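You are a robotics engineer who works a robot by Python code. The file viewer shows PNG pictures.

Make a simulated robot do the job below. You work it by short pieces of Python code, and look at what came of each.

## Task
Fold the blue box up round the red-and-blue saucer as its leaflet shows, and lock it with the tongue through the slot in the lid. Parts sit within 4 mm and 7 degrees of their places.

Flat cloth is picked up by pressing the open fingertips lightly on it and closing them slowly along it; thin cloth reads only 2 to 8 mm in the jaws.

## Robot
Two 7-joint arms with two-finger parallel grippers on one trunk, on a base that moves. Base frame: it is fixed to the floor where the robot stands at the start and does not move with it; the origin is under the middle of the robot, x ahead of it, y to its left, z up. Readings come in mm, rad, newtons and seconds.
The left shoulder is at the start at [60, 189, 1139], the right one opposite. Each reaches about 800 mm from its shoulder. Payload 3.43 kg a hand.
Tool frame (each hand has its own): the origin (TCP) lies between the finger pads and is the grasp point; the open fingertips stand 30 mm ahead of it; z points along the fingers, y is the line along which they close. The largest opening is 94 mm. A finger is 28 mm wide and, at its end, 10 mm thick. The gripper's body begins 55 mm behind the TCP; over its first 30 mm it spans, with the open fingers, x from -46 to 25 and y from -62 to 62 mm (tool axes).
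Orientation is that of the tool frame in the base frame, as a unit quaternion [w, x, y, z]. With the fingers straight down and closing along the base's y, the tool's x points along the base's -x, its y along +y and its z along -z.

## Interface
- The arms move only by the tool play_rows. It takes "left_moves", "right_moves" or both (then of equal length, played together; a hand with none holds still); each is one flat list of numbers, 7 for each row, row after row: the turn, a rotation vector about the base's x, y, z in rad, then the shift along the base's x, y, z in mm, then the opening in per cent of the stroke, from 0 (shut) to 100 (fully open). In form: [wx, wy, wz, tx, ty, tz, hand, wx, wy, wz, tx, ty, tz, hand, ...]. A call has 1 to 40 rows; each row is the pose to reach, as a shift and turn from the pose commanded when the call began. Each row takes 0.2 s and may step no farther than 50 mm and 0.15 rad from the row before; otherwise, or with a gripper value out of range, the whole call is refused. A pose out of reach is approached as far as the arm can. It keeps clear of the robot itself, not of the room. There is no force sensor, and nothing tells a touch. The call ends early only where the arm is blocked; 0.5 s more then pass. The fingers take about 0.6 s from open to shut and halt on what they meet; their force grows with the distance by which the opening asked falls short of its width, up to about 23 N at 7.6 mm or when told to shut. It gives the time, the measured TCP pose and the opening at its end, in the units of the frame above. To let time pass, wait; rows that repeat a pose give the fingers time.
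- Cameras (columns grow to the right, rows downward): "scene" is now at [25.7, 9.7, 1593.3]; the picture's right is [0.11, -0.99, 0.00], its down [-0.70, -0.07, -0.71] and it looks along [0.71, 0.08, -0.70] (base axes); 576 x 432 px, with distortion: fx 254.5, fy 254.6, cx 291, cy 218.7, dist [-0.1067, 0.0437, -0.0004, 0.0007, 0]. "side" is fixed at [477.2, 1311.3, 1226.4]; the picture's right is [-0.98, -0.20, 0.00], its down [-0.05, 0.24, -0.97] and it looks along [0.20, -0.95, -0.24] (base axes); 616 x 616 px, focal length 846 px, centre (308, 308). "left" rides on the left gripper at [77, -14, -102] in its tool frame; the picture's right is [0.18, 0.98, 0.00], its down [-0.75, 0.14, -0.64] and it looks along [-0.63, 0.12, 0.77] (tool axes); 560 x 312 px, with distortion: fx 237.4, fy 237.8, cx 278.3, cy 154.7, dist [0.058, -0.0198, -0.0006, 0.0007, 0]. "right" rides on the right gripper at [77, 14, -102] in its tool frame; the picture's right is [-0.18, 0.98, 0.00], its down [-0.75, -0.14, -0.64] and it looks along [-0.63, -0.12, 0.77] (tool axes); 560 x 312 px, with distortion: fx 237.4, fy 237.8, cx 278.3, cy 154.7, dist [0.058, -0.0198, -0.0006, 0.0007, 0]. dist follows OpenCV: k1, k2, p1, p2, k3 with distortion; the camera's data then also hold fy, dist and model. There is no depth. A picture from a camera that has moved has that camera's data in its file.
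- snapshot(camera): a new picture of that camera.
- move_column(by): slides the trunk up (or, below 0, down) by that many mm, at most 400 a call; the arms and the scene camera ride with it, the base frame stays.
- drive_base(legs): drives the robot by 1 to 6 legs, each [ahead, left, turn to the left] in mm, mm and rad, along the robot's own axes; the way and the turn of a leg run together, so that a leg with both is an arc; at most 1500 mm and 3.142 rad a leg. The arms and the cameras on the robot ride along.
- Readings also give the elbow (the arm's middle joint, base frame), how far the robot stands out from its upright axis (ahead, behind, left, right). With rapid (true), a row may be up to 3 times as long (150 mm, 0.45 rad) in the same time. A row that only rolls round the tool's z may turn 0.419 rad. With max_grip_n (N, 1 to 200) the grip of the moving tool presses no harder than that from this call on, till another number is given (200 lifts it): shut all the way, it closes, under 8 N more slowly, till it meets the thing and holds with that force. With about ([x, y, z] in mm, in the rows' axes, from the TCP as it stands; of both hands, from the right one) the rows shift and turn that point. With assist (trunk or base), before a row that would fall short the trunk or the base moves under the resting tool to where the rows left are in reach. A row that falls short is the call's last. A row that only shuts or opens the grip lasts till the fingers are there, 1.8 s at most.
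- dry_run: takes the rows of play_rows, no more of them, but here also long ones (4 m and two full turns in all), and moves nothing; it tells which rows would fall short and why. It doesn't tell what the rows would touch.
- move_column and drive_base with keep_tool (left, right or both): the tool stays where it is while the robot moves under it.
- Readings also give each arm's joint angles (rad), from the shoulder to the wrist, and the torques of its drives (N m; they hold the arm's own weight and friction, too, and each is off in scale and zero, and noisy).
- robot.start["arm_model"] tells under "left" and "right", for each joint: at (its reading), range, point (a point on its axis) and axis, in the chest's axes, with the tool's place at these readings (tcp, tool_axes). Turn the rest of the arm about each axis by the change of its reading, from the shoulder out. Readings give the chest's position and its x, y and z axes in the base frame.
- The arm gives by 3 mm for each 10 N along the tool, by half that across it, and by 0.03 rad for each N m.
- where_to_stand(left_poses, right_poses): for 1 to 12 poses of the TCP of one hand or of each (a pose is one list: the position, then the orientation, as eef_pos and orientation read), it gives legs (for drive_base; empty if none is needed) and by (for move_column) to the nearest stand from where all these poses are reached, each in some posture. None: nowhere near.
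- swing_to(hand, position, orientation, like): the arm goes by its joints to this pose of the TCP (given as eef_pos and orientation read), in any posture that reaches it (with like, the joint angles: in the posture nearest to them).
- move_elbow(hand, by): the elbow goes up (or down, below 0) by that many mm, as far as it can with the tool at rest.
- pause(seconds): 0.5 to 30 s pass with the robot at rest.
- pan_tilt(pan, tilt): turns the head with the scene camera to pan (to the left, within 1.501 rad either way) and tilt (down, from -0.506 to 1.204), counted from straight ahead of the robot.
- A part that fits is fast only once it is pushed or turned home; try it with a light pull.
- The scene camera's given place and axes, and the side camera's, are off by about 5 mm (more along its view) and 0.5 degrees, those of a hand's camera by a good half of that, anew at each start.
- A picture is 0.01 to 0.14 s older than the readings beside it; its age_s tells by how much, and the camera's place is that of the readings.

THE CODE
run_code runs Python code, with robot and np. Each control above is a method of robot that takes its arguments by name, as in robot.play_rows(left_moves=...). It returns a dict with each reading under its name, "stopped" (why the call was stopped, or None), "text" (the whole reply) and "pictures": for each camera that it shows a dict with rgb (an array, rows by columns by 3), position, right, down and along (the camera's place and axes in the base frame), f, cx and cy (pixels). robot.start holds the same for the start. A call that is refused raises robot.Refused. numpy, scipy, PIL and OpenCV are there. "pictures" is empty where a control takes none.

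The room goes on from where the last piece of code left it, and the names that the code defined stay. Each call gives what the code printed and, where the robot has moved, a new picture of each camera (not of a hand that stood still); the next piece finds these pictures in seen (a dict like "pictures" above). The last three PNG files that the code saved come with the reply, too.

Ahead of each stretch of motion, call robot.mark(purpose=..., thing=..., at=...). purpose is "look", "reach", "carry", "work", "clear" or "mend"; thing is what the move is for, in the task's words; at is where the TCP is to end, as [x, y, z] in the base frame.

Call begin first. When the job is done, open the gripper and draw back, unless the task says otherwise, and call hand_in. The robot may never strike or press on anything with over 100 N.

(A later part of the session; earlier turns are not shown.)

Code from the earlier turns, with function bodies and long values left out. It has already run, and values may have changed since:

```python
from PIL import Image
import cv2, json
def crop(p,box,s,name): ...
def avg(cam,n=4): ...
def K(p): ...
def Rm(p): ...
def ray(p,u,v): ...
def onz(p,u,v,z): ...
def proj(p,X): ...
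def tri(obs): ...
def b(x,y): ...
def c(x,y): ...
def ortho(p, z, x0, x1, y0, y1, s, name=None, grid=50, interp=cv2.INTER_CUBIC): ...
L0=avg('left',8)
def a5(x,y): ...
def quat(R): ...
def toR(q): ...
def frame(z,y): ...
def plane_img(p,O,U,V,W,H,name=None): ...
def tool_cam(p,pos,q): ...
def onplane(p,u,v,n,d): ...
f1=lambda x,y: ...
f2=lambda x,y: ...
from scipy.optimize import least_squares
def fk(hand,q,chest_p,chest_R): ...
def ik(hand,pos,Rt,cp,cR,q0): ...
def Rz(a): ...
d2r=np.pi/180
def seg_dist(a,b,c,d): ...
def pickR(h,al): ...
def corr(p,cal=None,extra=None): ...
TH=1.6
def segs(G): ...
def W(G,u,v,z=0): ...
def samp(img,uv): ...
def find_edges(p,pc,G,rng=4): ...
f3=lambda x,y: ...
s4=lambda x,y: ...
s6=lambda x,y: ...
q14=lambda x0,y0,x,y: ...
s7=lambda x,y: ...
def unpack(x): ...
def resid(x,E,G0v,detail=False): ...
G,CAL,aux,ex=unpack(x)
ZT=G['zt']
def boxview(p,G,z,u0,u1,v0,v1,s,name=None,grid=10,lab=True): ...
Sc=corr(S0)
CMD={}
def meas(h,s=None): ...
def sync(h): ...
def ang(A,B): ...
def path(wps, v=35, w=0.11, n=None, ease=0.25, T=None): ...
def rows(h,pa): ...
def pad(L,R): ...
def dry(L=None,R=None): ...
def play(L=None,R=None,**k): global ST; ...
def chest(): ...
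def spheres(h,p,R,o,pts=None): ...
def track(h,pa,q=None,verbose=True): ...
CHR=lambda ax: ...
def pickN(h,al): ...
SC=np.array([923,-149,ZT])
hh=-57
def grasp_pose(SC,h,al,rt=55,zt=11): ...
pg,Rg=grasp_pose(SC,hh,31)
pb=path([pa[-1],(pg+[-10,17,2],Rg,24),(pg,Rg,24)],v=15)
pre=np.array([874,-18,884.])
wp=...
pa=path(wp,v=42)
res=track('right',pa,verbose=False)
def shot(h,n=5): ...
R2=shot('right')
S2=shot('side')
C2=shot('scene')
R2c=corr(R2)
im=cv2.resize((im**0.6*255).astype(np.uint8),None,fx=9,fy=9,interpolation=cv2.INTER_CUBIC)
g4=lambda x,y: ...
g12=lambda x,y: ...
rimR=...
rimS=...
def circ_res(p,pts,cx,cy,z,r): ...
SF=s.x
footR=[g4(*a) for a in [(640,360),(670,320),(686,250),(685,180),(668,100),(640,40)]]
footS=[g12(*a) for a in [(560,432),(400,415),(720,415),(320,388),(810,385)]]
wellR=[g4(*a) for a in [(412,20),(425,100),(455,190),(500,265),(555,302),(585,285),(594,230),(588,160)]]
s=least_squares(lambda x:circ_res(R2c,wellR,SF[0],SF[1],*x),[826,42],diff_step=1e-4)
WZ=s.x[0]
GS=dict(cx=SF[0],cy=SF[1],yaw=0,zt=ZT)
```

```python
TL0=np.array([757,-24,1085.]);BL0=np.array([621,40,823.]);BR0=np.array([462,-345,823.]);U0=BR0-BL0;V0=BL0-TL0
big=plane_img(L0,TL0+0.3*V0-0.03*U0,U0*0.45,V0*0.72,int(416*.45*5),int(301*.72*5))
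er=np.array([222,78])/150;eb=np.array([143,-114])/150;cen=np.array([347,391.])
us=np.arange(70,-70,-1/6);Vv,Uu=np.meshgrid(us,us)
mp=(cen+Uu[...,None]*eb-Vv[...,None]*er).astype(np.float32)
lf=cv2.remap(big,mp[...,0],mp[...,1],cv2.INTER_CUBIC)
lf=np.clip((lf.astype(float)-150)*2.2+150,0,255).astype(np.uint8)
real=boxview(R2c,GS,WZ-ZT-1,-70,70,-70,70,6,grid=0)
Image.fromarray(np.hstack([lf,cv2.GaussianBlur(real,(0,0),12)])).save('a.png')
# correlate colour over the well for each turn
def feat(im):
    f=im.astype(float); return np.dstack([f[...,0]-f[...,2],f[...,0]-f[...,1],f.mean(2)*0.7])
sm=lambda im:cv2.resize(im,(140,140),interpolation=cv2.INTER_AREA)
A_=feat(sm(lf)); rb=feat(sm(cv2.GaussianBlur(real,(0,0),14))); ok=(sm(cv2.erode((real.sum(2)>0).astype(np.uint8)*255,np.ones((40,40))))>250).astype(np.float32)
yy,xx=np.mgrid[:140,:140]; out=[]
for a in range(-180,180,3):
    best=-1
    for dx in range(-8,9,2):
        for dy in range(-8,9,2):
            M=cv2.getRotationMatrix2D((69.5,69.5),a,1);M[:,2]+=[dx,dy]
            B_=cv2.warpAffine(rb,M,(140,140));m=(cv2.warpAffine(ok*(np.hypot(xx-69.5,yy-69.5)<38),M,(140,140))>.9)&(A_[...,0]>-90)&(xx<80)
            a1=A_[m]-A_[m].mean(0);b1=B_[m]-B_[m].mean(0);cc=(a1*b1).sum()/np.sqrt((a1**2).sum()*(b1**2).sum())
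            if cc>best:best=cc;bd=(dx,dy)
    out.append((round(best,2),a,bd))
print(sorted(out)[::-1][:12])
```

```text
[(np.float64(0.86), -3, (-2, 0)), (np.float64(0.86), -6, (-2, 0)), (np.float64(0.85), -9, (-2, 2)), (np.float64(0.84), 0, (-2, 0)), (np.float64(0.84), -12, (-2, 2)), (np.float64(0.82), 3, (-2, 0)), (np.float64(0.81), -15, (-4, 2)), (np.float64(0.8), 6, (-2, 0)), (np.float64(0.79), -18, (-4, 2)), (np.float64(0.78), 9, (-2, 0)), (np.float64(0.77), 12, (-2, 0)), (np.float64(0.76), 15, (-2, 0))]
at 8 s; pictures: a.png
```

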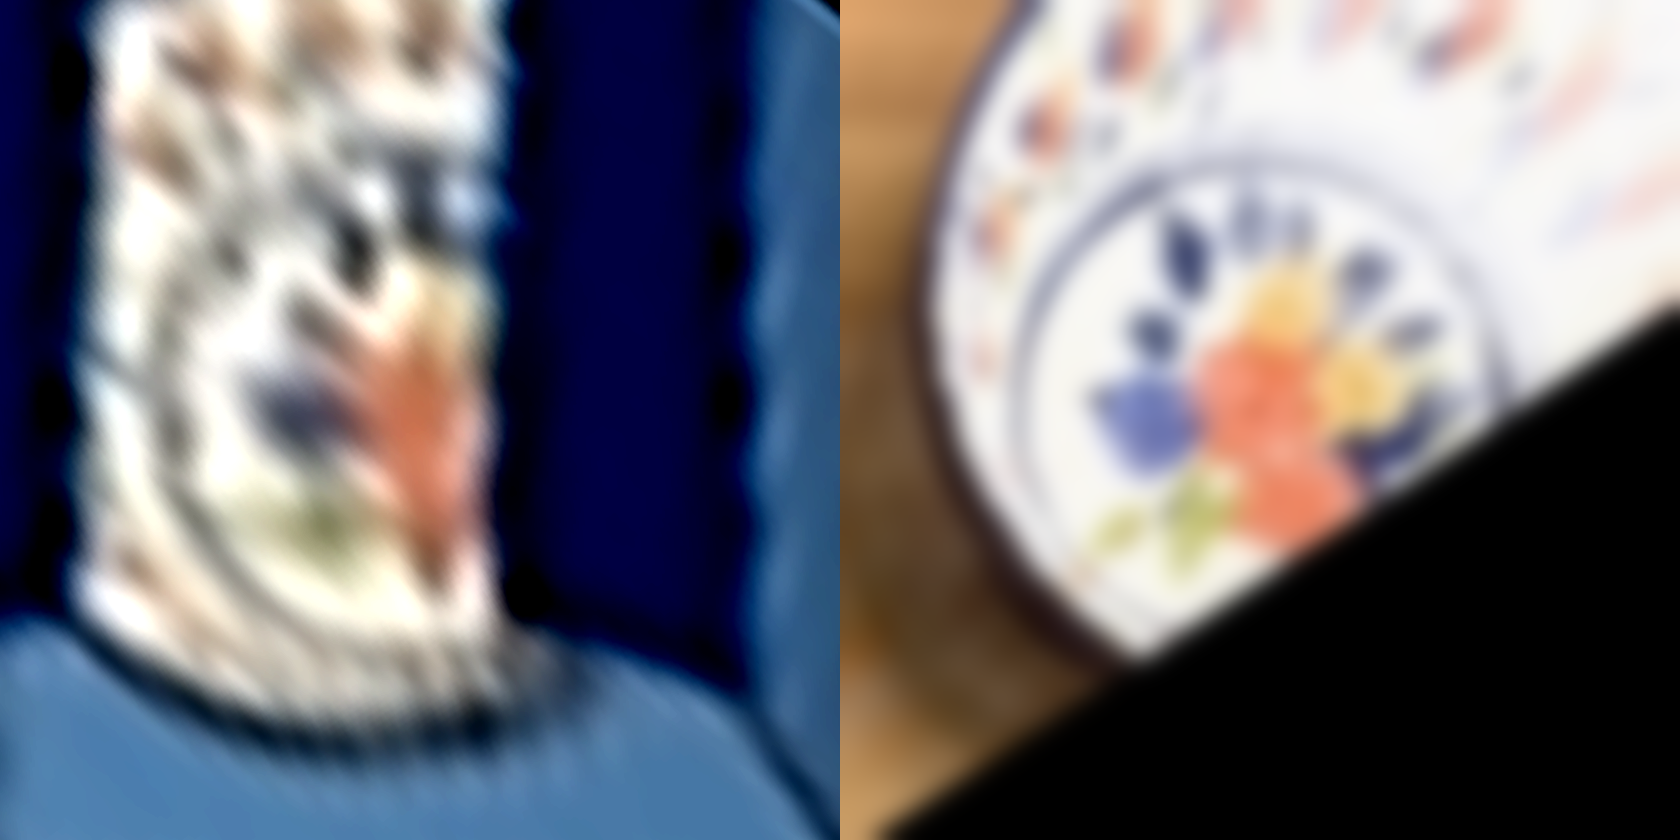

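```python
SC=np.array([SF[0],SF[1],ZT]); AL=29
Rg=pickN(hh,AL); print(Rg[:,1])
dirh=np.array([np.cos(hh*d2r),np.sin(hh*d2r),0])
def low_tip(SC,R,dirh,rt,zi,w):
    tip=SC-rt*dirh+[0,0,zi]; return (tip-30*R[:,2]-R[:,1]*w/2,R,w)
wp=[CMD['right'],low_tip(SC+[6,5,0],Rg,dirh,88,14,21),low_tip(SC,Rg,dirh,74,10.8,21),low_tip(SC,Rg,dirh,56.5,10.3,21)]
pa=path(wp,T=[3,2,3],n=10)
res=track('right',pa); print(dry(R=pa))
if min(r_[2] for r_ in res)>20:
    robot.mark(purpose="reach",thing="red-and-blue saucer",at=[float(a) for a in wp[-1][0]])
    play(R=pa)
    R3=shot('right');S3=shot('side')
    crop(R3,(170,20,380,200),6,'a.png');crop(S3,(180,250,330,360),7,'b.png')
```

```text
[-0.26404624  0.40659556 -0.87461971]
0 [-0.01  1.35  0.23  0.7  -1.44  0.78  0.48] err 0.0 leaf 33 (0)
1 [ 0.    1.37  0.24  0.68 -1.49  0.78  0.52] err 0.0 leaf 35 (0)
2 [ 0.02  1.39  0.25  0.66 -1.54  0.78  0.55] err 0.0 leaf 40 (0)
3 [ 0.04  1.41  0.25  0.64 -1.57  0.77  0.56] err 0.0 leaf 45 (0)
4 [ 0.06  1.43  0.24  0.63 -1.57  0.76  0.55] err 0.0 leaf 48 (20)
5 [ 0.07  1.45  0.23  0.61 -1.57  0.75  0.53] err 0.0 leaf 41 (20)
6 [ 0.08  1.47  0.21  0.6  -1.56  0.74  0.51] err 0.0 leaf 36 (20)
7 [ 0.09  1.5   0.17  0.58 -1.54  0.73  0.48] err 0.0 leaf 32 (20)
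8 [ 0.09  1.53  0.14  0.56 -1.52  0.73  0.45] err 0.0 leaf 30 (20)
9 [ 0.09  1.55  0.12  0.54 -1.51  0.73  0.43] err 0.0 leaf 29 (20)
9 [ 0.09  1.55  0.12  0.54 -1.51  0.73  0.43] err 0.0 leaf 29 (20)
min leaf 29 max err 0.0
every row is in reach
right t 10.6 pos [880.5 -82.5 855.4] err [0.6 2.6 0.6] rot err deg [ 0.34 -0.07  0.15] w 21.7 q [0.093, 1.532, 0.147, 0.548, -1.511, 0.726, 0.443] tau [0.38, -20.83, -10.34, -5.17, -0.62, 0.59, -0.06]
at 11 s; pictures: scene, right, side, a.png, b.png
```

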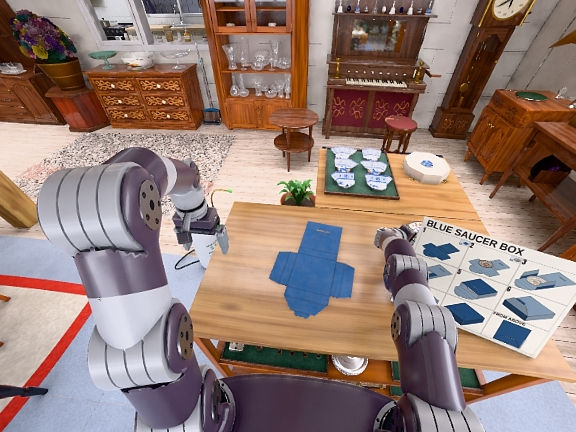

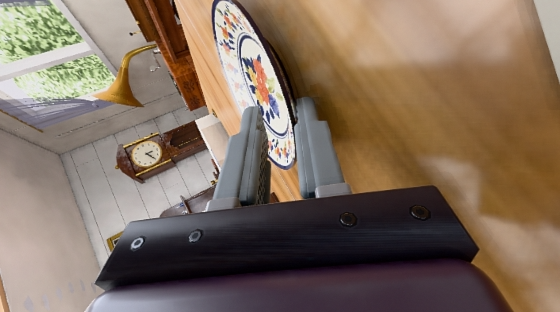

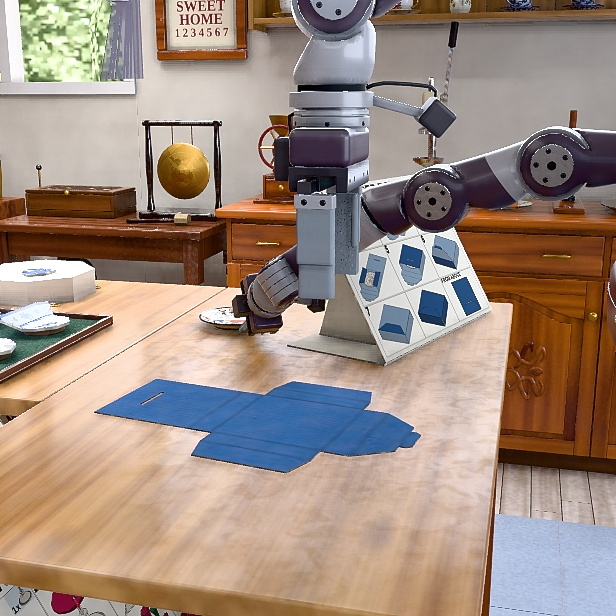

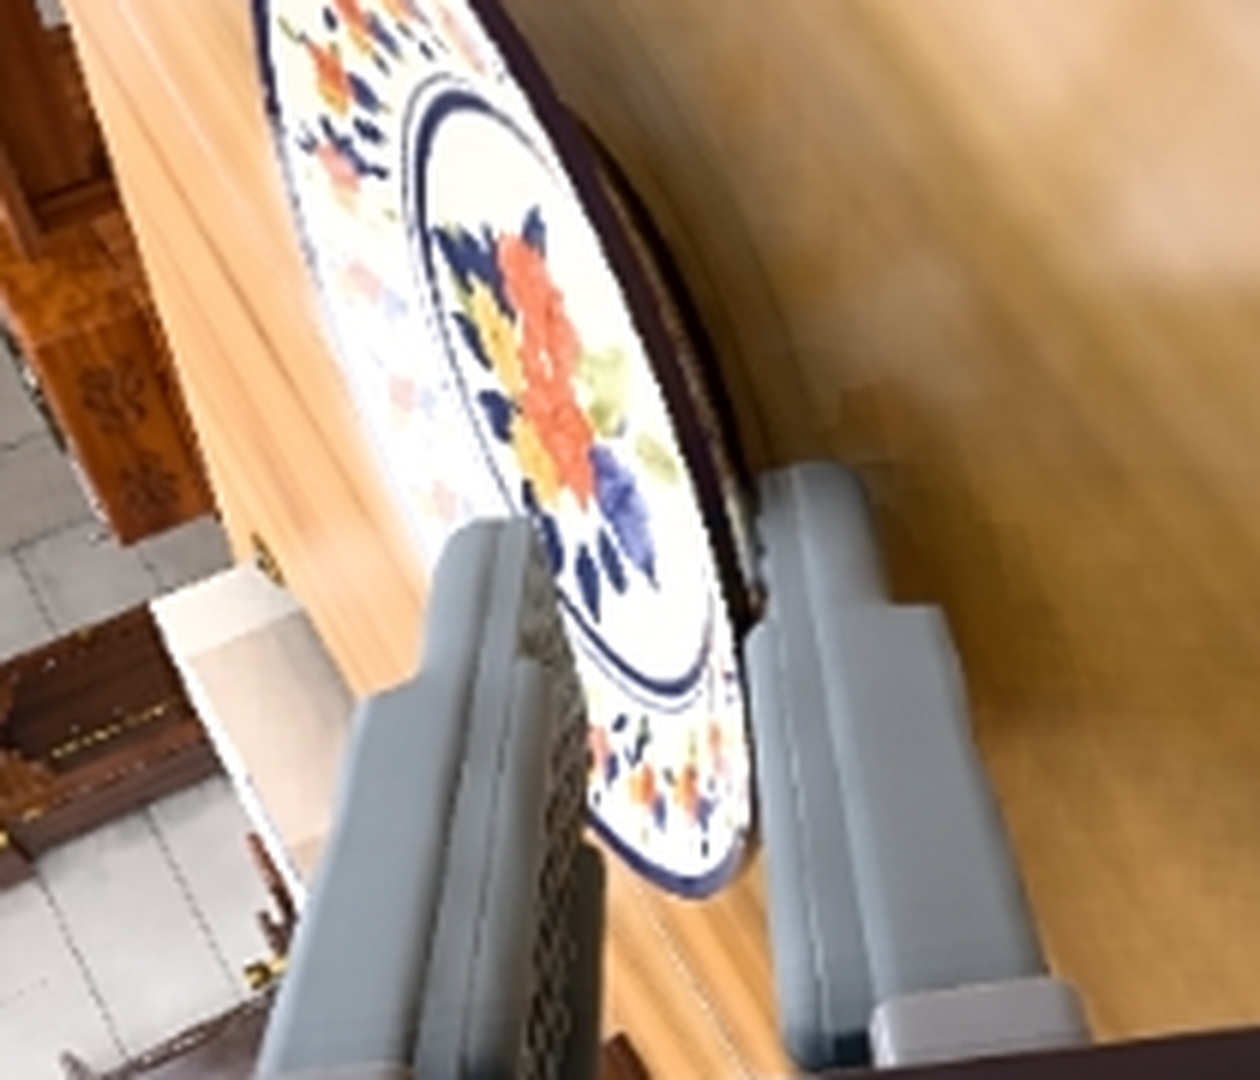

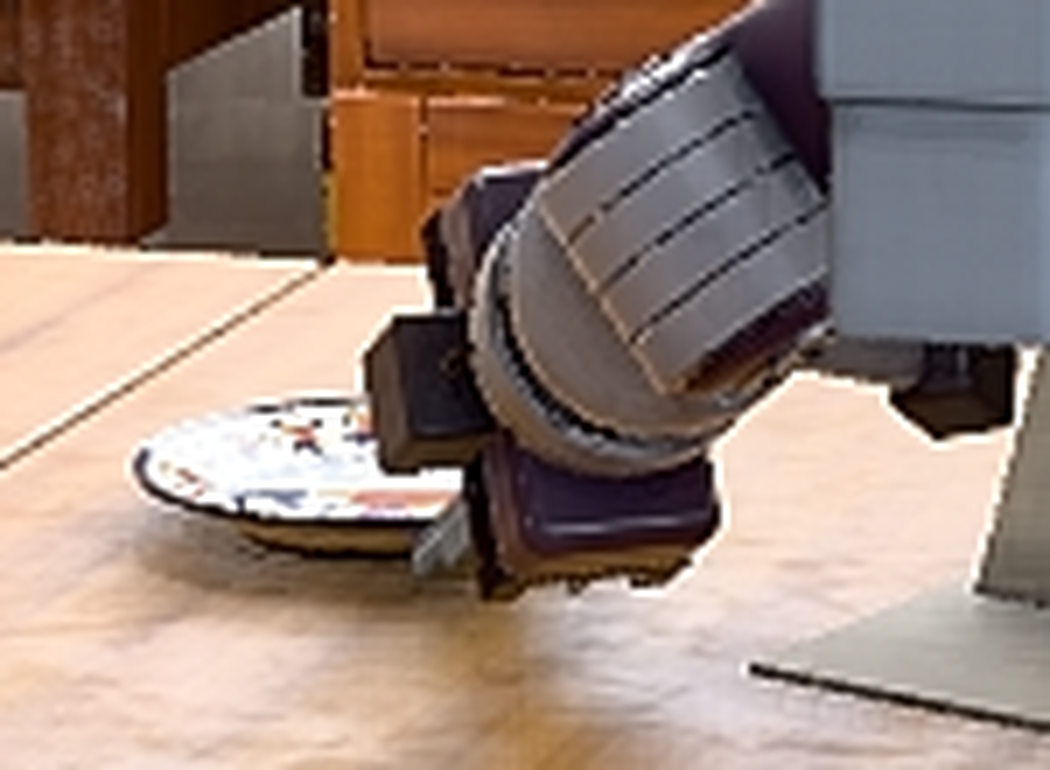

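```python
R3c=corr(R3)
g6=lambda x,y:(170+x/6-.5,20+y/6-.5)
well3=[g6(*a) for a in [(458,99),(428,130),(422,190),(438,290),(470,390),(505,480),(580,615),(630,670),(675,690),(705,650),(500,120),(545,168)]]
rim3=[g6(*a) for a in [(253,10),(268,110),(305,255),(620,855),(690,898),(735,875),(752,820),(735,545),(690,395),(620,220),(560,100),(505,10)]]
def circ3(p,pts,c,n,r):
    n=n/np.linalg.norm(n);a=np.cross(n,[1,0,0]);a/=np.linalg.norm(a);b_=np.cross(n,a)
    t=np.linspace(0,2*np.pi,1441); uv=proj(p,c+r*(np.cos(t)[:,None]*a+np.sin(t)[:,None]*b_)); out=[]
    for q in pts:
        d=np.linalg.norm(uv-q,axis=1);k=min(np.argmin(d),1439); tn=uv[k+1]-uv[k];tn/=np.linalg.norm(tn); out.append(tn[0]*(q[1]-uv[k][1])-tn[1]*(q[0]-uv[k][0]))
    return np.array(out)
def fit_saucer(obs,x0,prior=None,RW=42.5,ZW=8.3,RR=70.2,ZR=18.4):
    def f(x):
        n=np.array([x[3],x[4],1.]);n/=np.linalg.norm(n);o=[]
        for p,well,rim in obs:
            if well:o.append(circ3(p,well,x[:3]+ZW*n,n,RW))
            if rim:o.append(circ3(p,rim,x[:3]+ZR*n,n,RR)*0.6)
        if prior is not None:o.append((x-x0)/np.array(prior))
        return np.concatenate(o)
    s=least_squares(f,np.array(x0,float),diff_step=None,x_scale=[1,1,1,.02,.02]);return s.x,s.fun
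xs,fs=fit_saucer([(R3c,well3,rim3)],[922,-150,ZT,0,0]);print(xs.round(3),fs.round(1))
p,R,w=meas('right');tip=p+30*R[:,2]+R[:,1]*w/2;print('lower tip',tip,'r',np.linalg.norm((tip-xs[:3])[:2]),'z',tip[2]-ZT, 'side offset',(xs[:3]-p)@R[:,0])
```

```text
[ 9.31957e+02 -1.54475e+02  8.17545e+02  2.00000e-03 -4.00000e-03] [-0.  -0.1 -0.3 -0.8 -1.3 -1.1 -0.6 -0.5 -0.1 -0.7 -0.8 -1.   1.4  1.2
  1.   1.2  1.3 -0.2 -1.   0.3  0.4  0.6  0.7  0.7]
lower tip [892.00143498 -99.91917729 831.27508019] r 67.62229433655543 z 10.48614428799931 side offset -3.5614782520447705
at 11 s; pictures: none, as the robot has not moved
```

```python
S3c=corr(S3)
g9=lambda x,y:(190+x/9-.5,y/9-.5); g7=lambda x,y:(180+x/7-.5,250+y/7-.5)
well2=[g9(*a) for a in [(292,20),(312,160),(385,380),(470,540),(560,640),(625,668),(680,635),(703,540),(700,420),(668,240),(620,100),(580,10)]]
rim2=[g9(*a) for a in [(100,10),(135,190),(420,780),(540,895),(650,942),(730,905),(775,820),(790,680),(775,450),(735,250),(690,110),(655,10)]]
rimS3=[g7(*a) for a in [(130,468),(165,502),(240,521),(330,528),(410,526),(300,396),(240,405)]]
def tor(p,pts,c,n,r,tube):
    n=n/np.linalg.norm(n);a=np.cross(n,[1,0,0]);a/=np.linalg.norm(a);b_=np.cross(n,a)
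    t=np.linspace(0,2*np.pi,1441); X=c+r*(np.cos(t)[:,None]*a+np.sin(t)[:,None]*b_); o=np.array(p['position']); D=X-o; dist=np.linalg.norm(D,axis=1); D=D/dist[:,None]; out=[]
    for q in pts:
        rr=ray(p,*q); e=np.linalg.norm(D-rr,axis=1); k=min(np.argmin(e),1439)
        nn=np.cross(D[k],D[k+1]); nn/=np.linalg.norm(nn); nn*=-np.sign(nn@(c-o))
        out.append((nn@rr-tube/dist[k])*p['f'])
    return np.array(out)
up=np.array([0,0,1.])
def f(x):
    c2=np.array([x[0],x[1],ZT]);c3=np.array([x[2],x[3],ZT]);RW,ZW,RR,ZR,tb=x[4:9]
    A2=corr(R2,extra=np.r_[x[9:12],0,0,0]);A3=corr(R3,extra=np.r_[x[12:15],0,0,0])
    return np.r_[tor(A2,well2,c2+ZW*up,up,RW,0),tor(A2,rim2,c2+ZR*up,up,RR,tb),tor(Sc,rimS,c2+ZR*up,up,RR,tb),tor(A3,well3,c3+ZW*up,up,RW,0),tor(A3,rim3,c3+ZR*up,up,RR,tb),tor(S3c,rimS3,c3+ZR*up,up,RR,tb),x[9:15]/1.4]
s=least_squares(f,[922,-150,924,-151,42,8,67,18,1.5,0,0,0,0,0,0],diff_step=None);print(s.x.round(2),s.fun.round(1));print(np.sqrt(np.diag(np.linalg.inv(s.jac.T@s.jac)))*0.4)
SH=s.x[4:9].copy(); c3=np.array([s.x[2],s.x[3],ZT])
print('r',np.linalg.norm((tip-c3)[:2]),'side',(c3-p)@R[:,0])
```

```text
[ 9.2189e+02 -1.4756e+02  9.2568e+02 -1.5075e+02  4.0190e+01  7.8500e+00
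  6.6020e+01  1.8410e+01  1.6800e+00  7.8000e-01 -1.9000e-01  3.9000e-01
 -2.9000e-01  1.3000e-01 -6.0000e-02] [ 0.1  0.4  0.3  0.2 -0.2 -0.2 -0.  -0.3 -0.3 -0.1 -0.3 -0.3 -0.5  0.8
  0.9 -0.2 -0.3 -0.   0.5  0.2  0.5  0.6  0.1  0.1  0.  -0.1 -0.6 -0.4
  0.1  0.1 -0.1 -0.2 -0.2 -0.4 -0.8  0.8  0.3 -0.1 -0.6 -1.2 -1.  -0.4
  0.1  0.9 -0.1 -0.1 -0.5 -0.2 -0.5 -0.6  0.4  1.3 -0.2 -1.9 -0.4 -0.2
  0.1  0.3  0.4 -0.2  0.2  0.2  0.1 -0.1  0.2  0.2  0.6 -0.1  0.3 -0.2
  0.1 -0. ]
[0.54651911 0.81794625 0.59114938 0.72692285 0.19496471 0.29730171
 0.42696002 0.2546211  0.1922847  0.33760122 0.45020189 0.50881486
 0.31535508 0.49308017 0.52085507]
r 60.97418707280982 side -0.3632214227840911
at 11 s; pictures: none, as the robot has not moved
```

```python
p0,R0_,_=CMD['right']
p1=p0+dirh*4.0+[0,0,-2.6]
y_=R0_[:,1]
pa=[(p0+dirh*0.5+[0,0,-2.2],R0_,21),(p1,R0_,21),(p1,R0_,14),(p1+1.0*y_,R0_,8),(p1+3*y_,R0_,0),(p1+4*y_,R0_,0),(p1+4*y_,R0_,0)]
play(R=pa)
R4=shot('right');S4=shot('side')
crop(R4,(170,0,380,200),5,'a.png');crop(S4,(180,250,330,360),7,'b.png')
```

```text
right t 12.7 pos [881.8 -84.9 849.6] err [0.8 1.9 0.9] rot err deg [-0.68 -0.23 -0.08] w 4.9 q [0.091, 1.595, 0.105, 0.501, -1.501, 0.738, 0.415] tau [-1.03, -17.91, -8.46, -3.98, -0.05, 0.19, -0.07]
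at 13 s; pictures: scene, right, side, a.png, b.png
```

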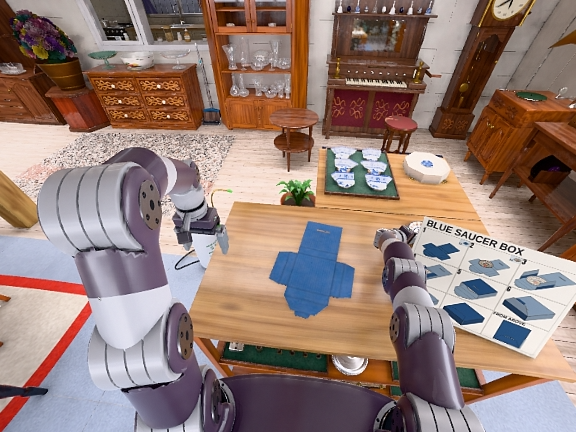

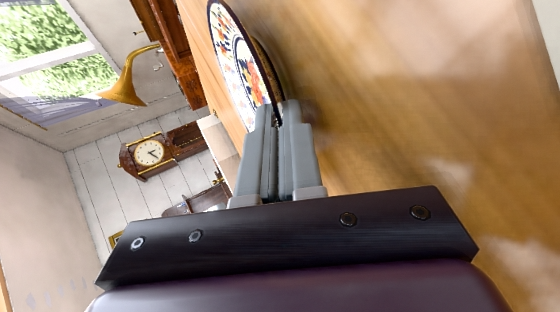

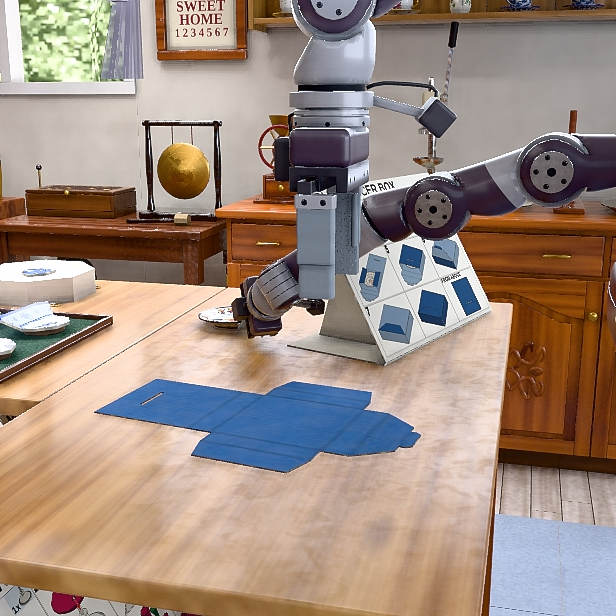

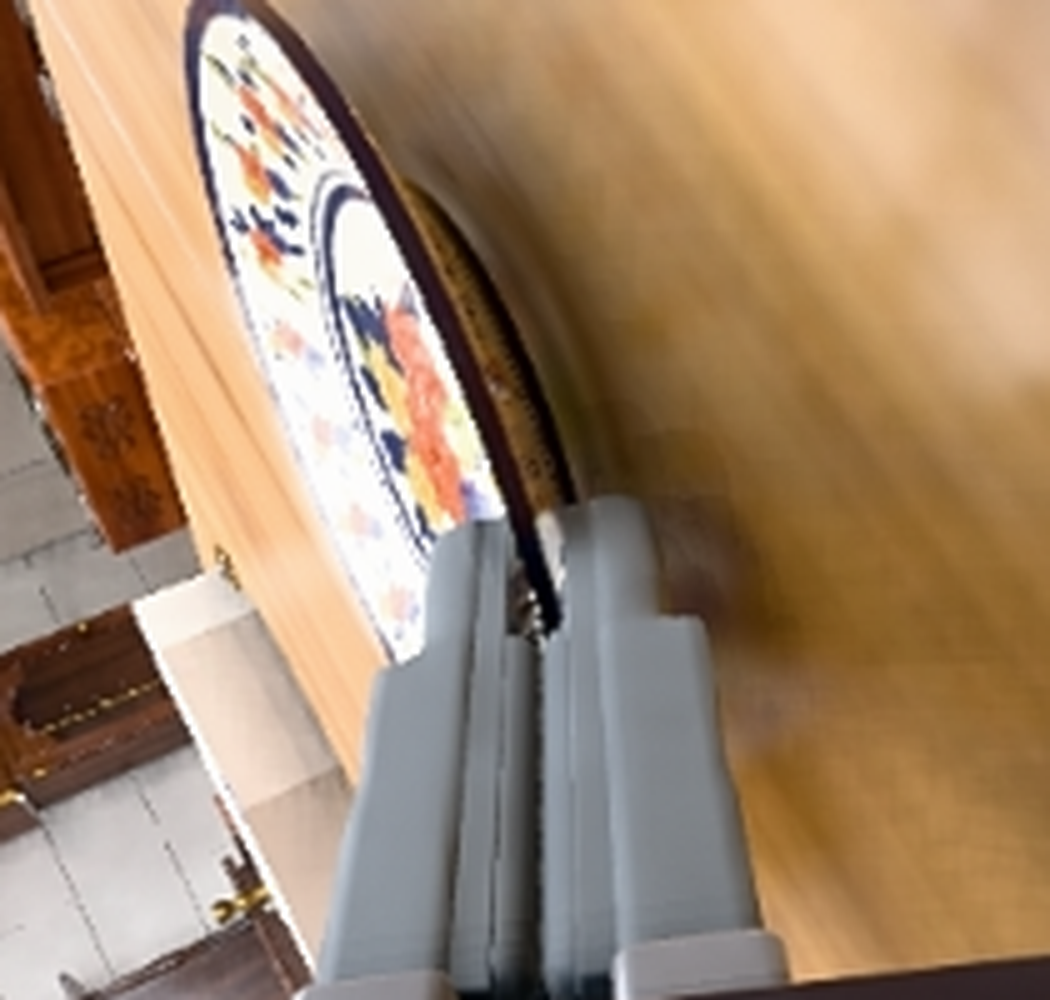

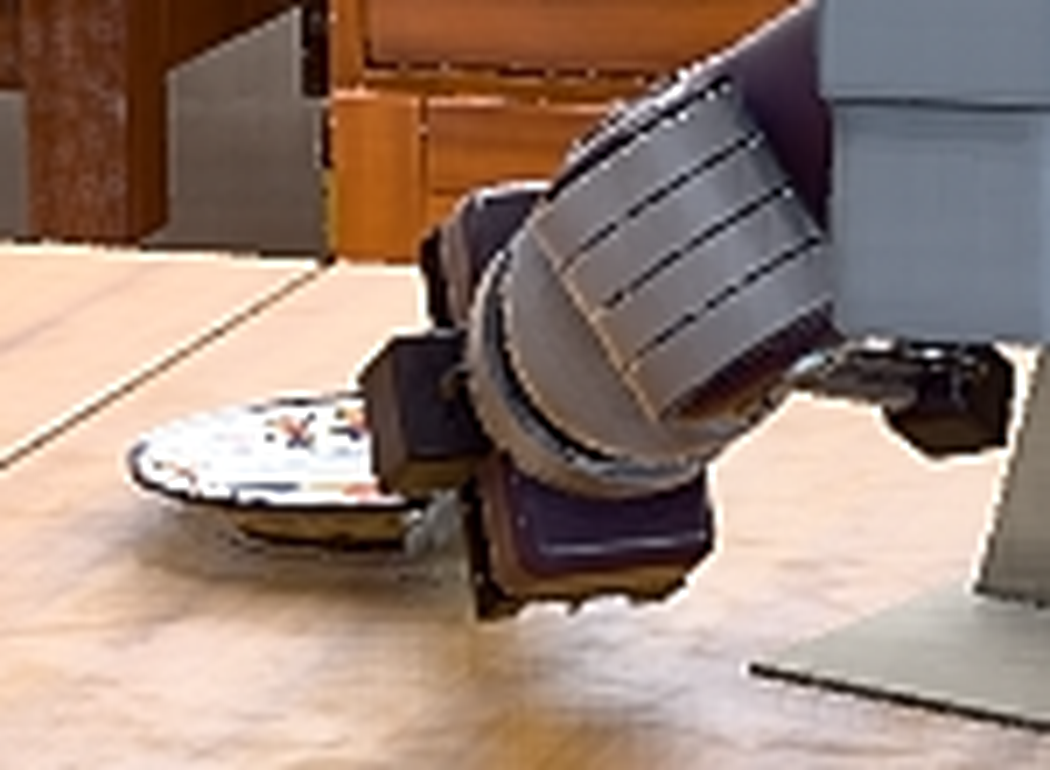

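```python
p0,R0_,_=CMD['right']
Rl=pickN(hh,25)
pa=path([CMD['right'],(p0+[-0.5,1,10],pickN(hh,28.3),0),(p0+[-4,8,34],Rl,0)],n=7)
res=track('right',pa,verbose=False);print(min(r_[2] for r_ in res))
robot.mark(purpose="carry",thing="red-and-blue saucer",at=[689,384,849])
play(R=pa)
R5=shot('right');S5=shot('side')
crop(R5,(170,0,380,200),5,'a.png');crop(S5,(180,250,330,360),7,'b.png')
```

```text
28.189413286169483
right t 14.5 pos [878.  -77.6 884. ] err [1.  1.2 1.3] rot err deg [ 0.39  0.04 -0.01] w 4.8 q [0.072, 1.395, 0.264, 0.606, -1.625, 0.778, 0.562] tau [0.12, -20.7, -10.96, -5.83, -0.78, 0.93, -0.07]
at 15 s; pictures: scene, right, side, a.png, b.png
```

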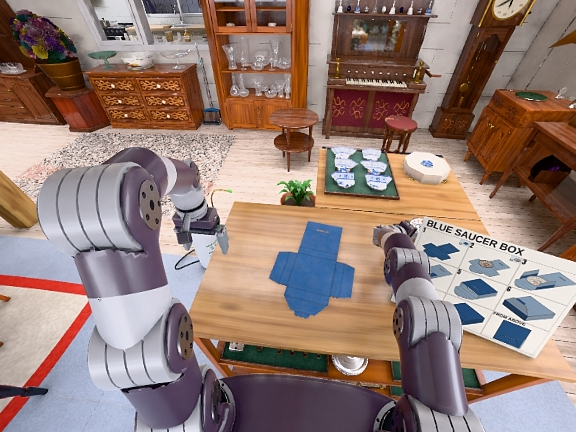

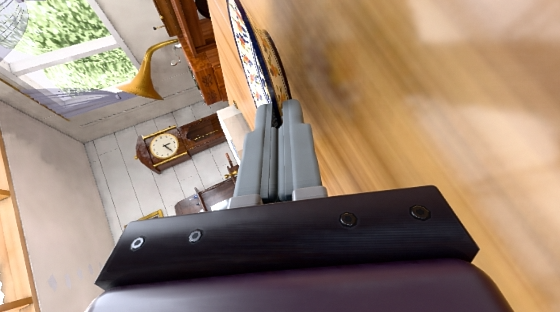

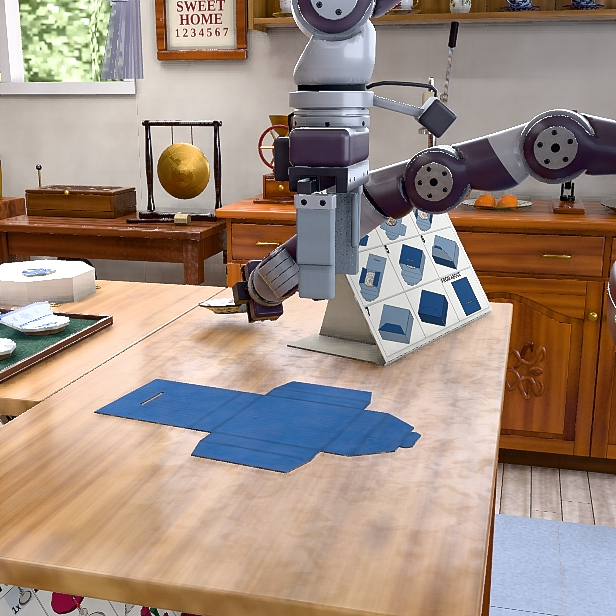

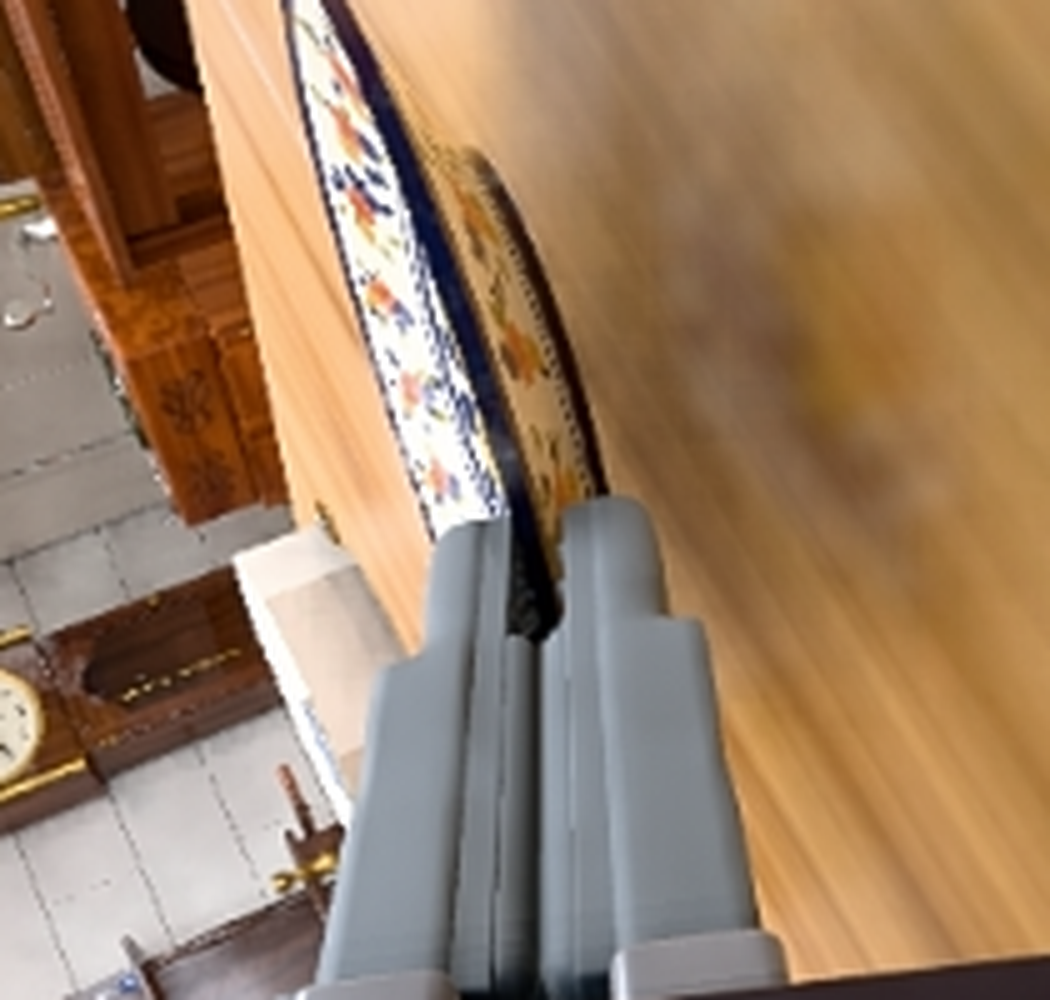

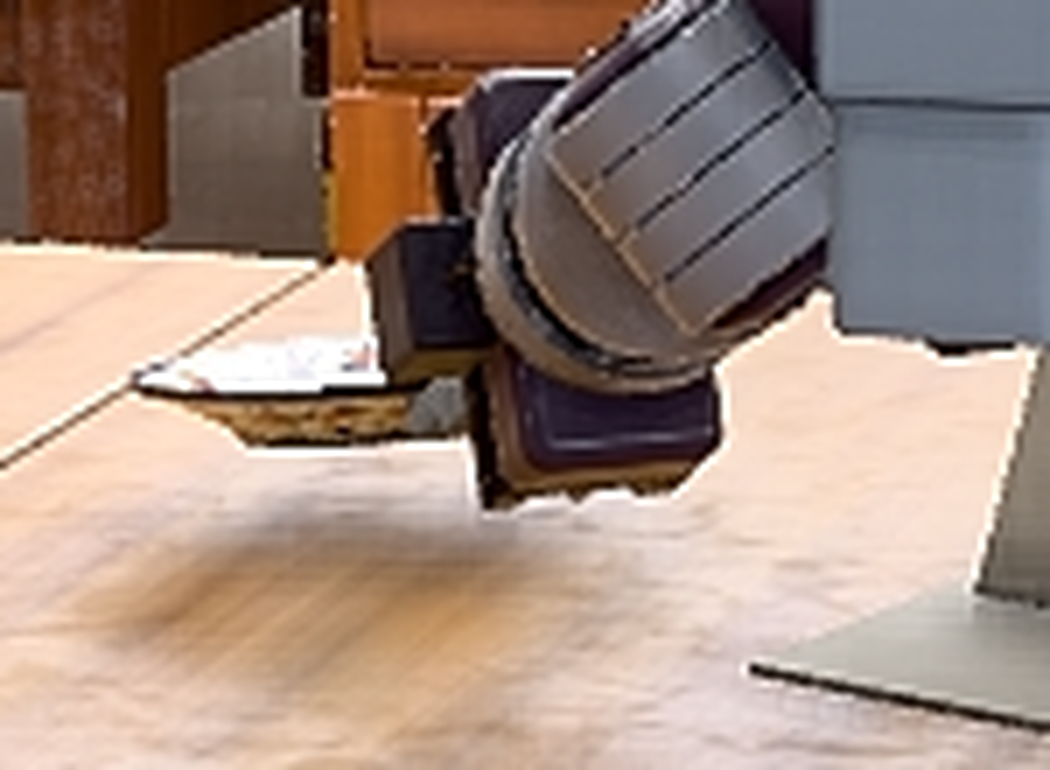

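```python
g5=lambda x,y:(170+x/5-.5,y/5-.5)
RW,ZW,RR,ZR,TB=SH
def fit_s(obs,x0,prior=None):
    x0=np.array(x0,float)
    def f(x):
        n=np.array([x[3],x[4],1.]);n/=np.linalg.norm(n);o=[]
        for p,well,rim in obs:
            if well:o.append(tor(p,well,x[:3]+ZW*n,n,RW,0))
            if rim:o.append(tor(p,rim,x[:3]+ZR*n,n,RR,TB))
        if prior is not None:o.append((x-x0)/np.array(prior)*0.5)
        return np.concatenate(o)
    s=least_squares(f,x0,x_scale=[1,1,1,.02,.02]);return s.x,s.fun
rim5=[g5(*a) for a in [(283,10),(298,100),(325,220),(360,340),(400,460),(430,535),(345,10),(385,90),(430,190),(475,310),(510,420),(535,510)]]
rimS5=[g7(*a) for a in [(132,381),(180,397),(260,399),(340,397),(400,394),(200,348),(280,337),(360,335)]]
R5c=corr(R5)
xs,fs=fit_s([(R5c,None,rim5),(corr(S5),None,rimS5)],[923,-148,848,0.08,-0.12],prior=[10,10,10,1,1]);print(xs.round(3),fs.round(1))
p,R,w=meas('right'); n=np.array([xs[3],xs[4],1]);n/=np.linalg.norm(n)
cT=R.T@(xs[:3]-p);nT=R.T@n;print('in tool',cT.round(1),nT.round(3),'level at tool pitch',np.degrees(np.arcsin(-nT[2])))
foot5=[g5(*a) for a in [(490,165),(530,240),(565,340),(595,440),(607,490)]]
s=least_squares(lambda y:tor(R5c,foot5,xs[:3]+y[0]*n,n,y[1],0),[1,42]);print(s.x,s.fun.round(1))
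# stand for the placing
for al in(20,24,28):
  for yb in(760,800,840):
    Rp=pickN(-72.5,al); pp=W(G,0,0,TH)-Rp@cT
    q,e=ik('right',pp,Rp,np.array([200,yb,1138.]),Rz(-0.032),[-0.3,0.7,0.6,1.3,-1.4,0.8,0.5]); print(al,yb,q.round(2),round(e,1),pp.round(1))
```

```text
[ 9.21400e+02 -1.43843e+02  8.48789e+02  9.50000e-02 -1.10000e-01] [-0.2 -0.3  0.2  0.3  0.1 -0.6 -0.2 -0.3  0.2  0.3 -0.  -0.5 -0.4 -0.1
  0.1  0.3  0.4  0.6  0.4 -0.5 -0.1  0.2  0.   0.   0. ]
in tool [-0.2 -2.1 86.6] [-0.022 -0.955 -0.295] level at tool pitch 17.13874259426494
[ 3.68762319 47.21964648] [-0.1  0.5  0.  -0.1 -0.3]
20 760 [ 0.03  0.6   1.66  0.28 -1.66  0.96  0.93] 24.5 [691.1 380.2 850.1]
20 800 [ 0.11  0.68  1.66  0.16 -1.71  0.96  0.89] 13.7 [691.1 380.2 850.1]
20 840 [ 0.19  0.78  1.64  0.03 -1.75  0.96  0.85] 2.1 [691.1 380.2 850.1]
24 760 [ 0.03  0.57  1.66  0.28 -1.6   0.96  0.87] 13.2 [691.7 378.1 855.7]
24 800 [ 0.11  0.66  1.66  0.16 -1.64  0.96  0.83] 2.6 [691.7 378.1 855.7]
24 840 [ 0.2   0.74  1.2   0.74 -1.87  0.96  1.09] 0.0 [691.7 378.1 855.7]
28 760 [ 0.03  0.56  1.52  0.47 -1.57  0.96  0.89] 2.3 [692.5 375.7 861.2]
28 800 [ 0.12  0.79  0.88  1.13 -1.83  0.96  1.2 ] 0.0 [692.5 375.7 861.2]
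28 840 [ 0.22  0.81  0.86  1.11 -1.92  0.92  1.18] 0.0 [692.5 375.7 861.2]
at 15 s; pictures: none, as the robot has not moved
```

```python
Rp=pickN(-72.5,28); pp=W(G,0,0,TH)-Rp@cT
print(robot.where_to_stand(right_poses=[[float(a) for a in pp]+quat(Rp)])['text'])
print('floor things',onz(corr(C2),205,262,0),onz(corr(C2),45,392,0))
robot.mark(purpose="carry",thing="red-and-blue saucer",at=[692,377,852])
ST=robot.drive_base(legs=[[0,510,0]]);print(ST['text'])
sync('left');sync('right')
R6=shot('right');S6=shot('side');L6=shot('left')
crop(R6,(170,0,380,200),5,'a.png')
```

```text
legs: [[0.0, 225.0, 0.0]]
by: 0.0
floor things [1294.97224661 1091.23959918    0.        ] [ 370.09609766 1716.28184376    0.        ]
time: 17.5
left_eef_pos: [630.0, 1091.6, 1099.4]
left_orientation: [-0.001, 0.019, 1.0, 0.0]
left_gripper_width: 94.0
left_joint angles: [0.265, 0.291, 0.019, 1.871, 0.002, 0.96, -0.265]
left_joint torques: [0.63, -9.32, -6.59, -5.21, 0.0, 0.03, -0.08]
left_elbow: [392.3, 1042.3, 1432.6]
right_eef_pos: [895.3, 416.5, 883.3]
right_orientation: [0.153, -0.238, 0.811, -0.512]
right_gripper_width: 4.8
right_joint angles: [0.072, 1.396, 0.26, 0.606, -1.623, 0.778, 0.559]
right_joint torques: [-0.53, -21.67, -10.61, -5.45, -0.87, 0.89, -0.03]
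right_elbow: [560.8, 599.7, 1121.1]
trunk travel left (down, up): [-711.0, 279.0]
robot x, y, heading: [201.1, 823.8, -0.035]
stands out: [739.0, 230.0, 346.0, 415.0]
chest position: [202.5, 822.7, 1139.7]
chest axes: [[0.9992, -0.0387, -0.0025], [0.0387, 0.9993, 0.0015], [0.0024, -0.0016, 1.0]]
head pan, tilt: [0.106, 0.773]
at 18 s; pictures: scene, right, left, side, a.png
```

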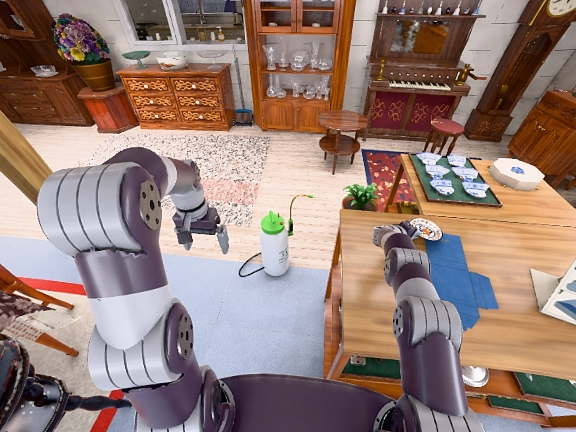

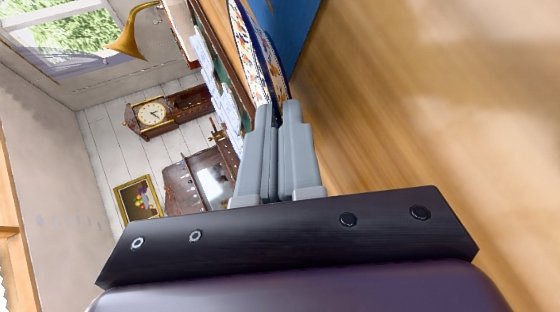

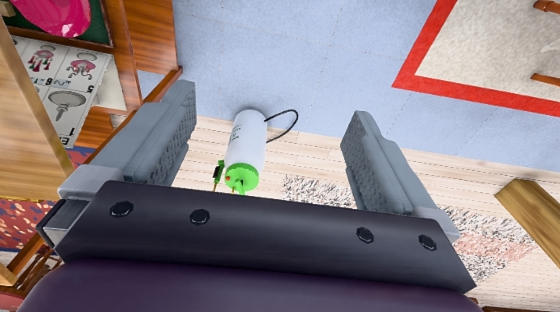

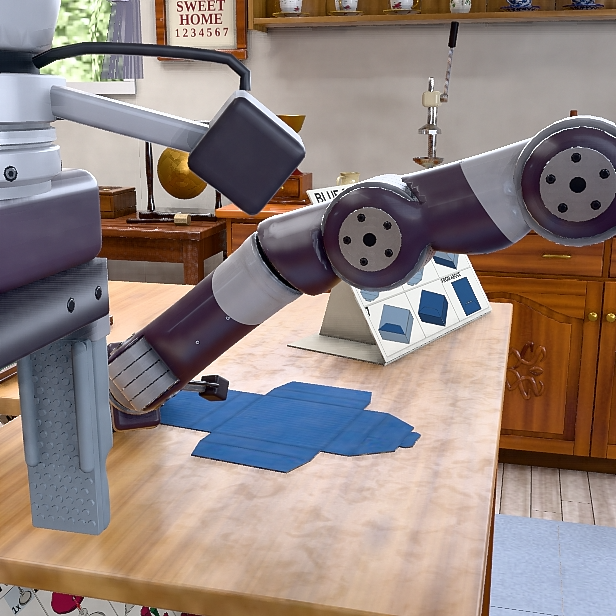

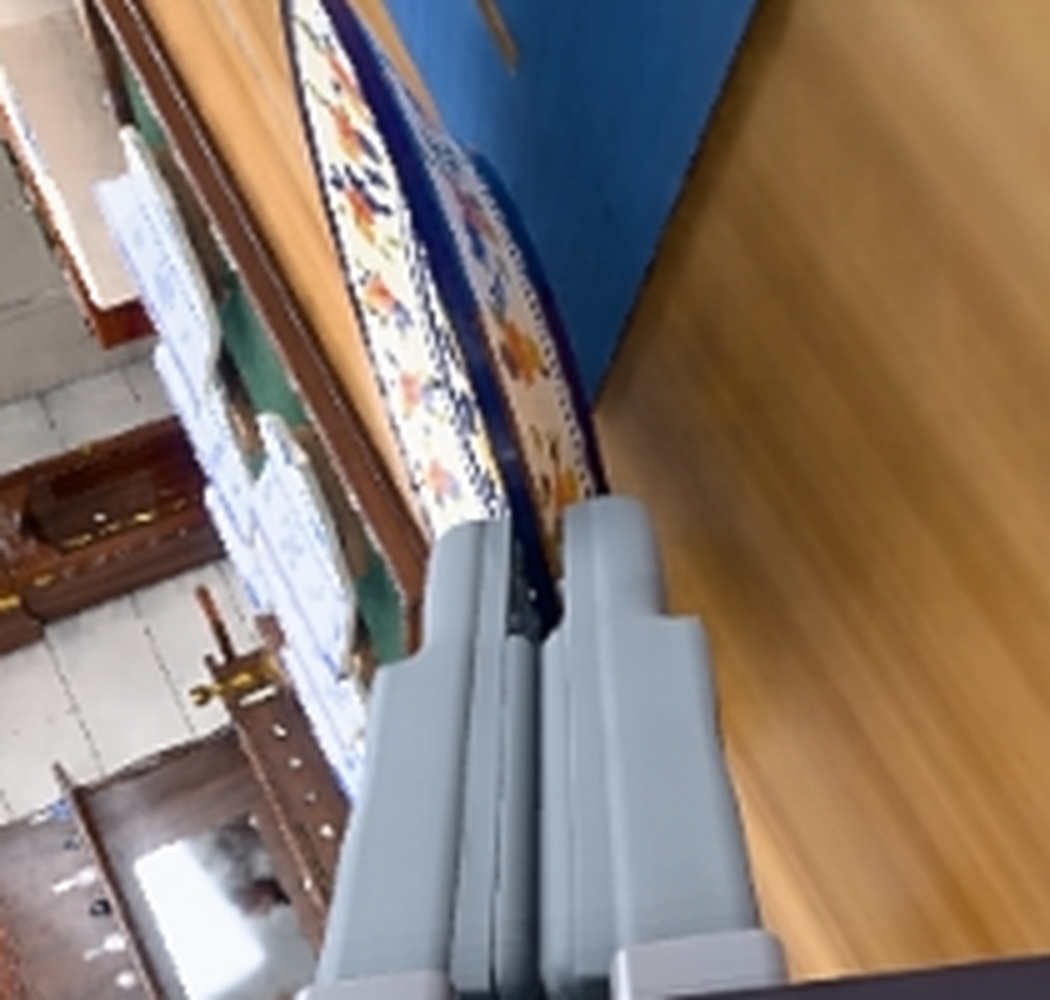

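```python
HP=-72.5; Rp=pickN(HP,28); dp=np.array([np.cos(HP*d2r),np.sin(HP*d2r),0])
fT=np.array([0,0,1.])-nT*nT[2]; fT/=np.linalg.norm(fT); footT=cT+44*fT
touch=W(G,0,0,TH)+44*dp-Rp@footT; print('touch',touch)
hover=touch+[0,0,7]
pa=path([CMD['right'],(hover+[45,10,14],pickN(-70,27),0),(hover,Rp,0)],v=32)
res=track('right',pa); t=dry(R=pa); print(t)
if 'every row' in t:
    play(R=pa)
    R7=shot('right');S7=shot('side');C7=shot('scene')
    crop(R7,(170,0,470,200),4,'a.png');crop(S7,(200,330,440,480),5,'b.png')
```

```text
touch [692.39850793 374.88065273 869.51506808]
0 [ 0.07  1.33  0.32  0.66 -1.65  0.8   0.62] err 0.0 leaf 423 (16)
1 [ 0.08  1.21  0.43  0.75 -1.7   0.83  0.73] err 0.0 leaf 405 (16)
2 [ 0.09  1.09  0.53  0.86 -1.74  0.86  0.83] err 0.0 leaf 385 (16)
3 [ 0.1   0.98  0.62  0.95 -1.77  0.89  0.92] err 0.0 leaf 367 (16)
4 [ 0.12  0.89  0.7   1.03 -1.8   0.91  1.  ] err 0.0 leaf 350 (16)
5 [ 0.14  0.81  0.77  1.11 -1.83  0.92  1.08] err 0.0 leaf 334 (16)
6 [ 0.16  0.77  0.82  1.16 -1.86  0.93  1.15] err 0.0 leaf 322 (16)
7 [ 0.18  0.76  0.85  1.18 -1.88  0.94  1.19] err 0.0 leaf 316 (16)
7 [ 0.18  0.76  0.85  1.18 -1.88  0.94  1.19] err 0.0 leaf 316 (16)
min leaf 316 max err 0.0
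every row is in reach
right t 19.6 pos [693.  373.9 876.6] err [ 0.6 -1.   0.1] rot err deg [-0.25 -0.09 -0.16] w 4.8 q [0.182, 0.737, 0.888, 1.147, -1.881, 0.935, 1.176] tau [0.43, -15.79, -8.5, -3.37, -0.43, 1.28, -0.04]
at 20 s; pictures: scene, right, side, a.png, b.png
```

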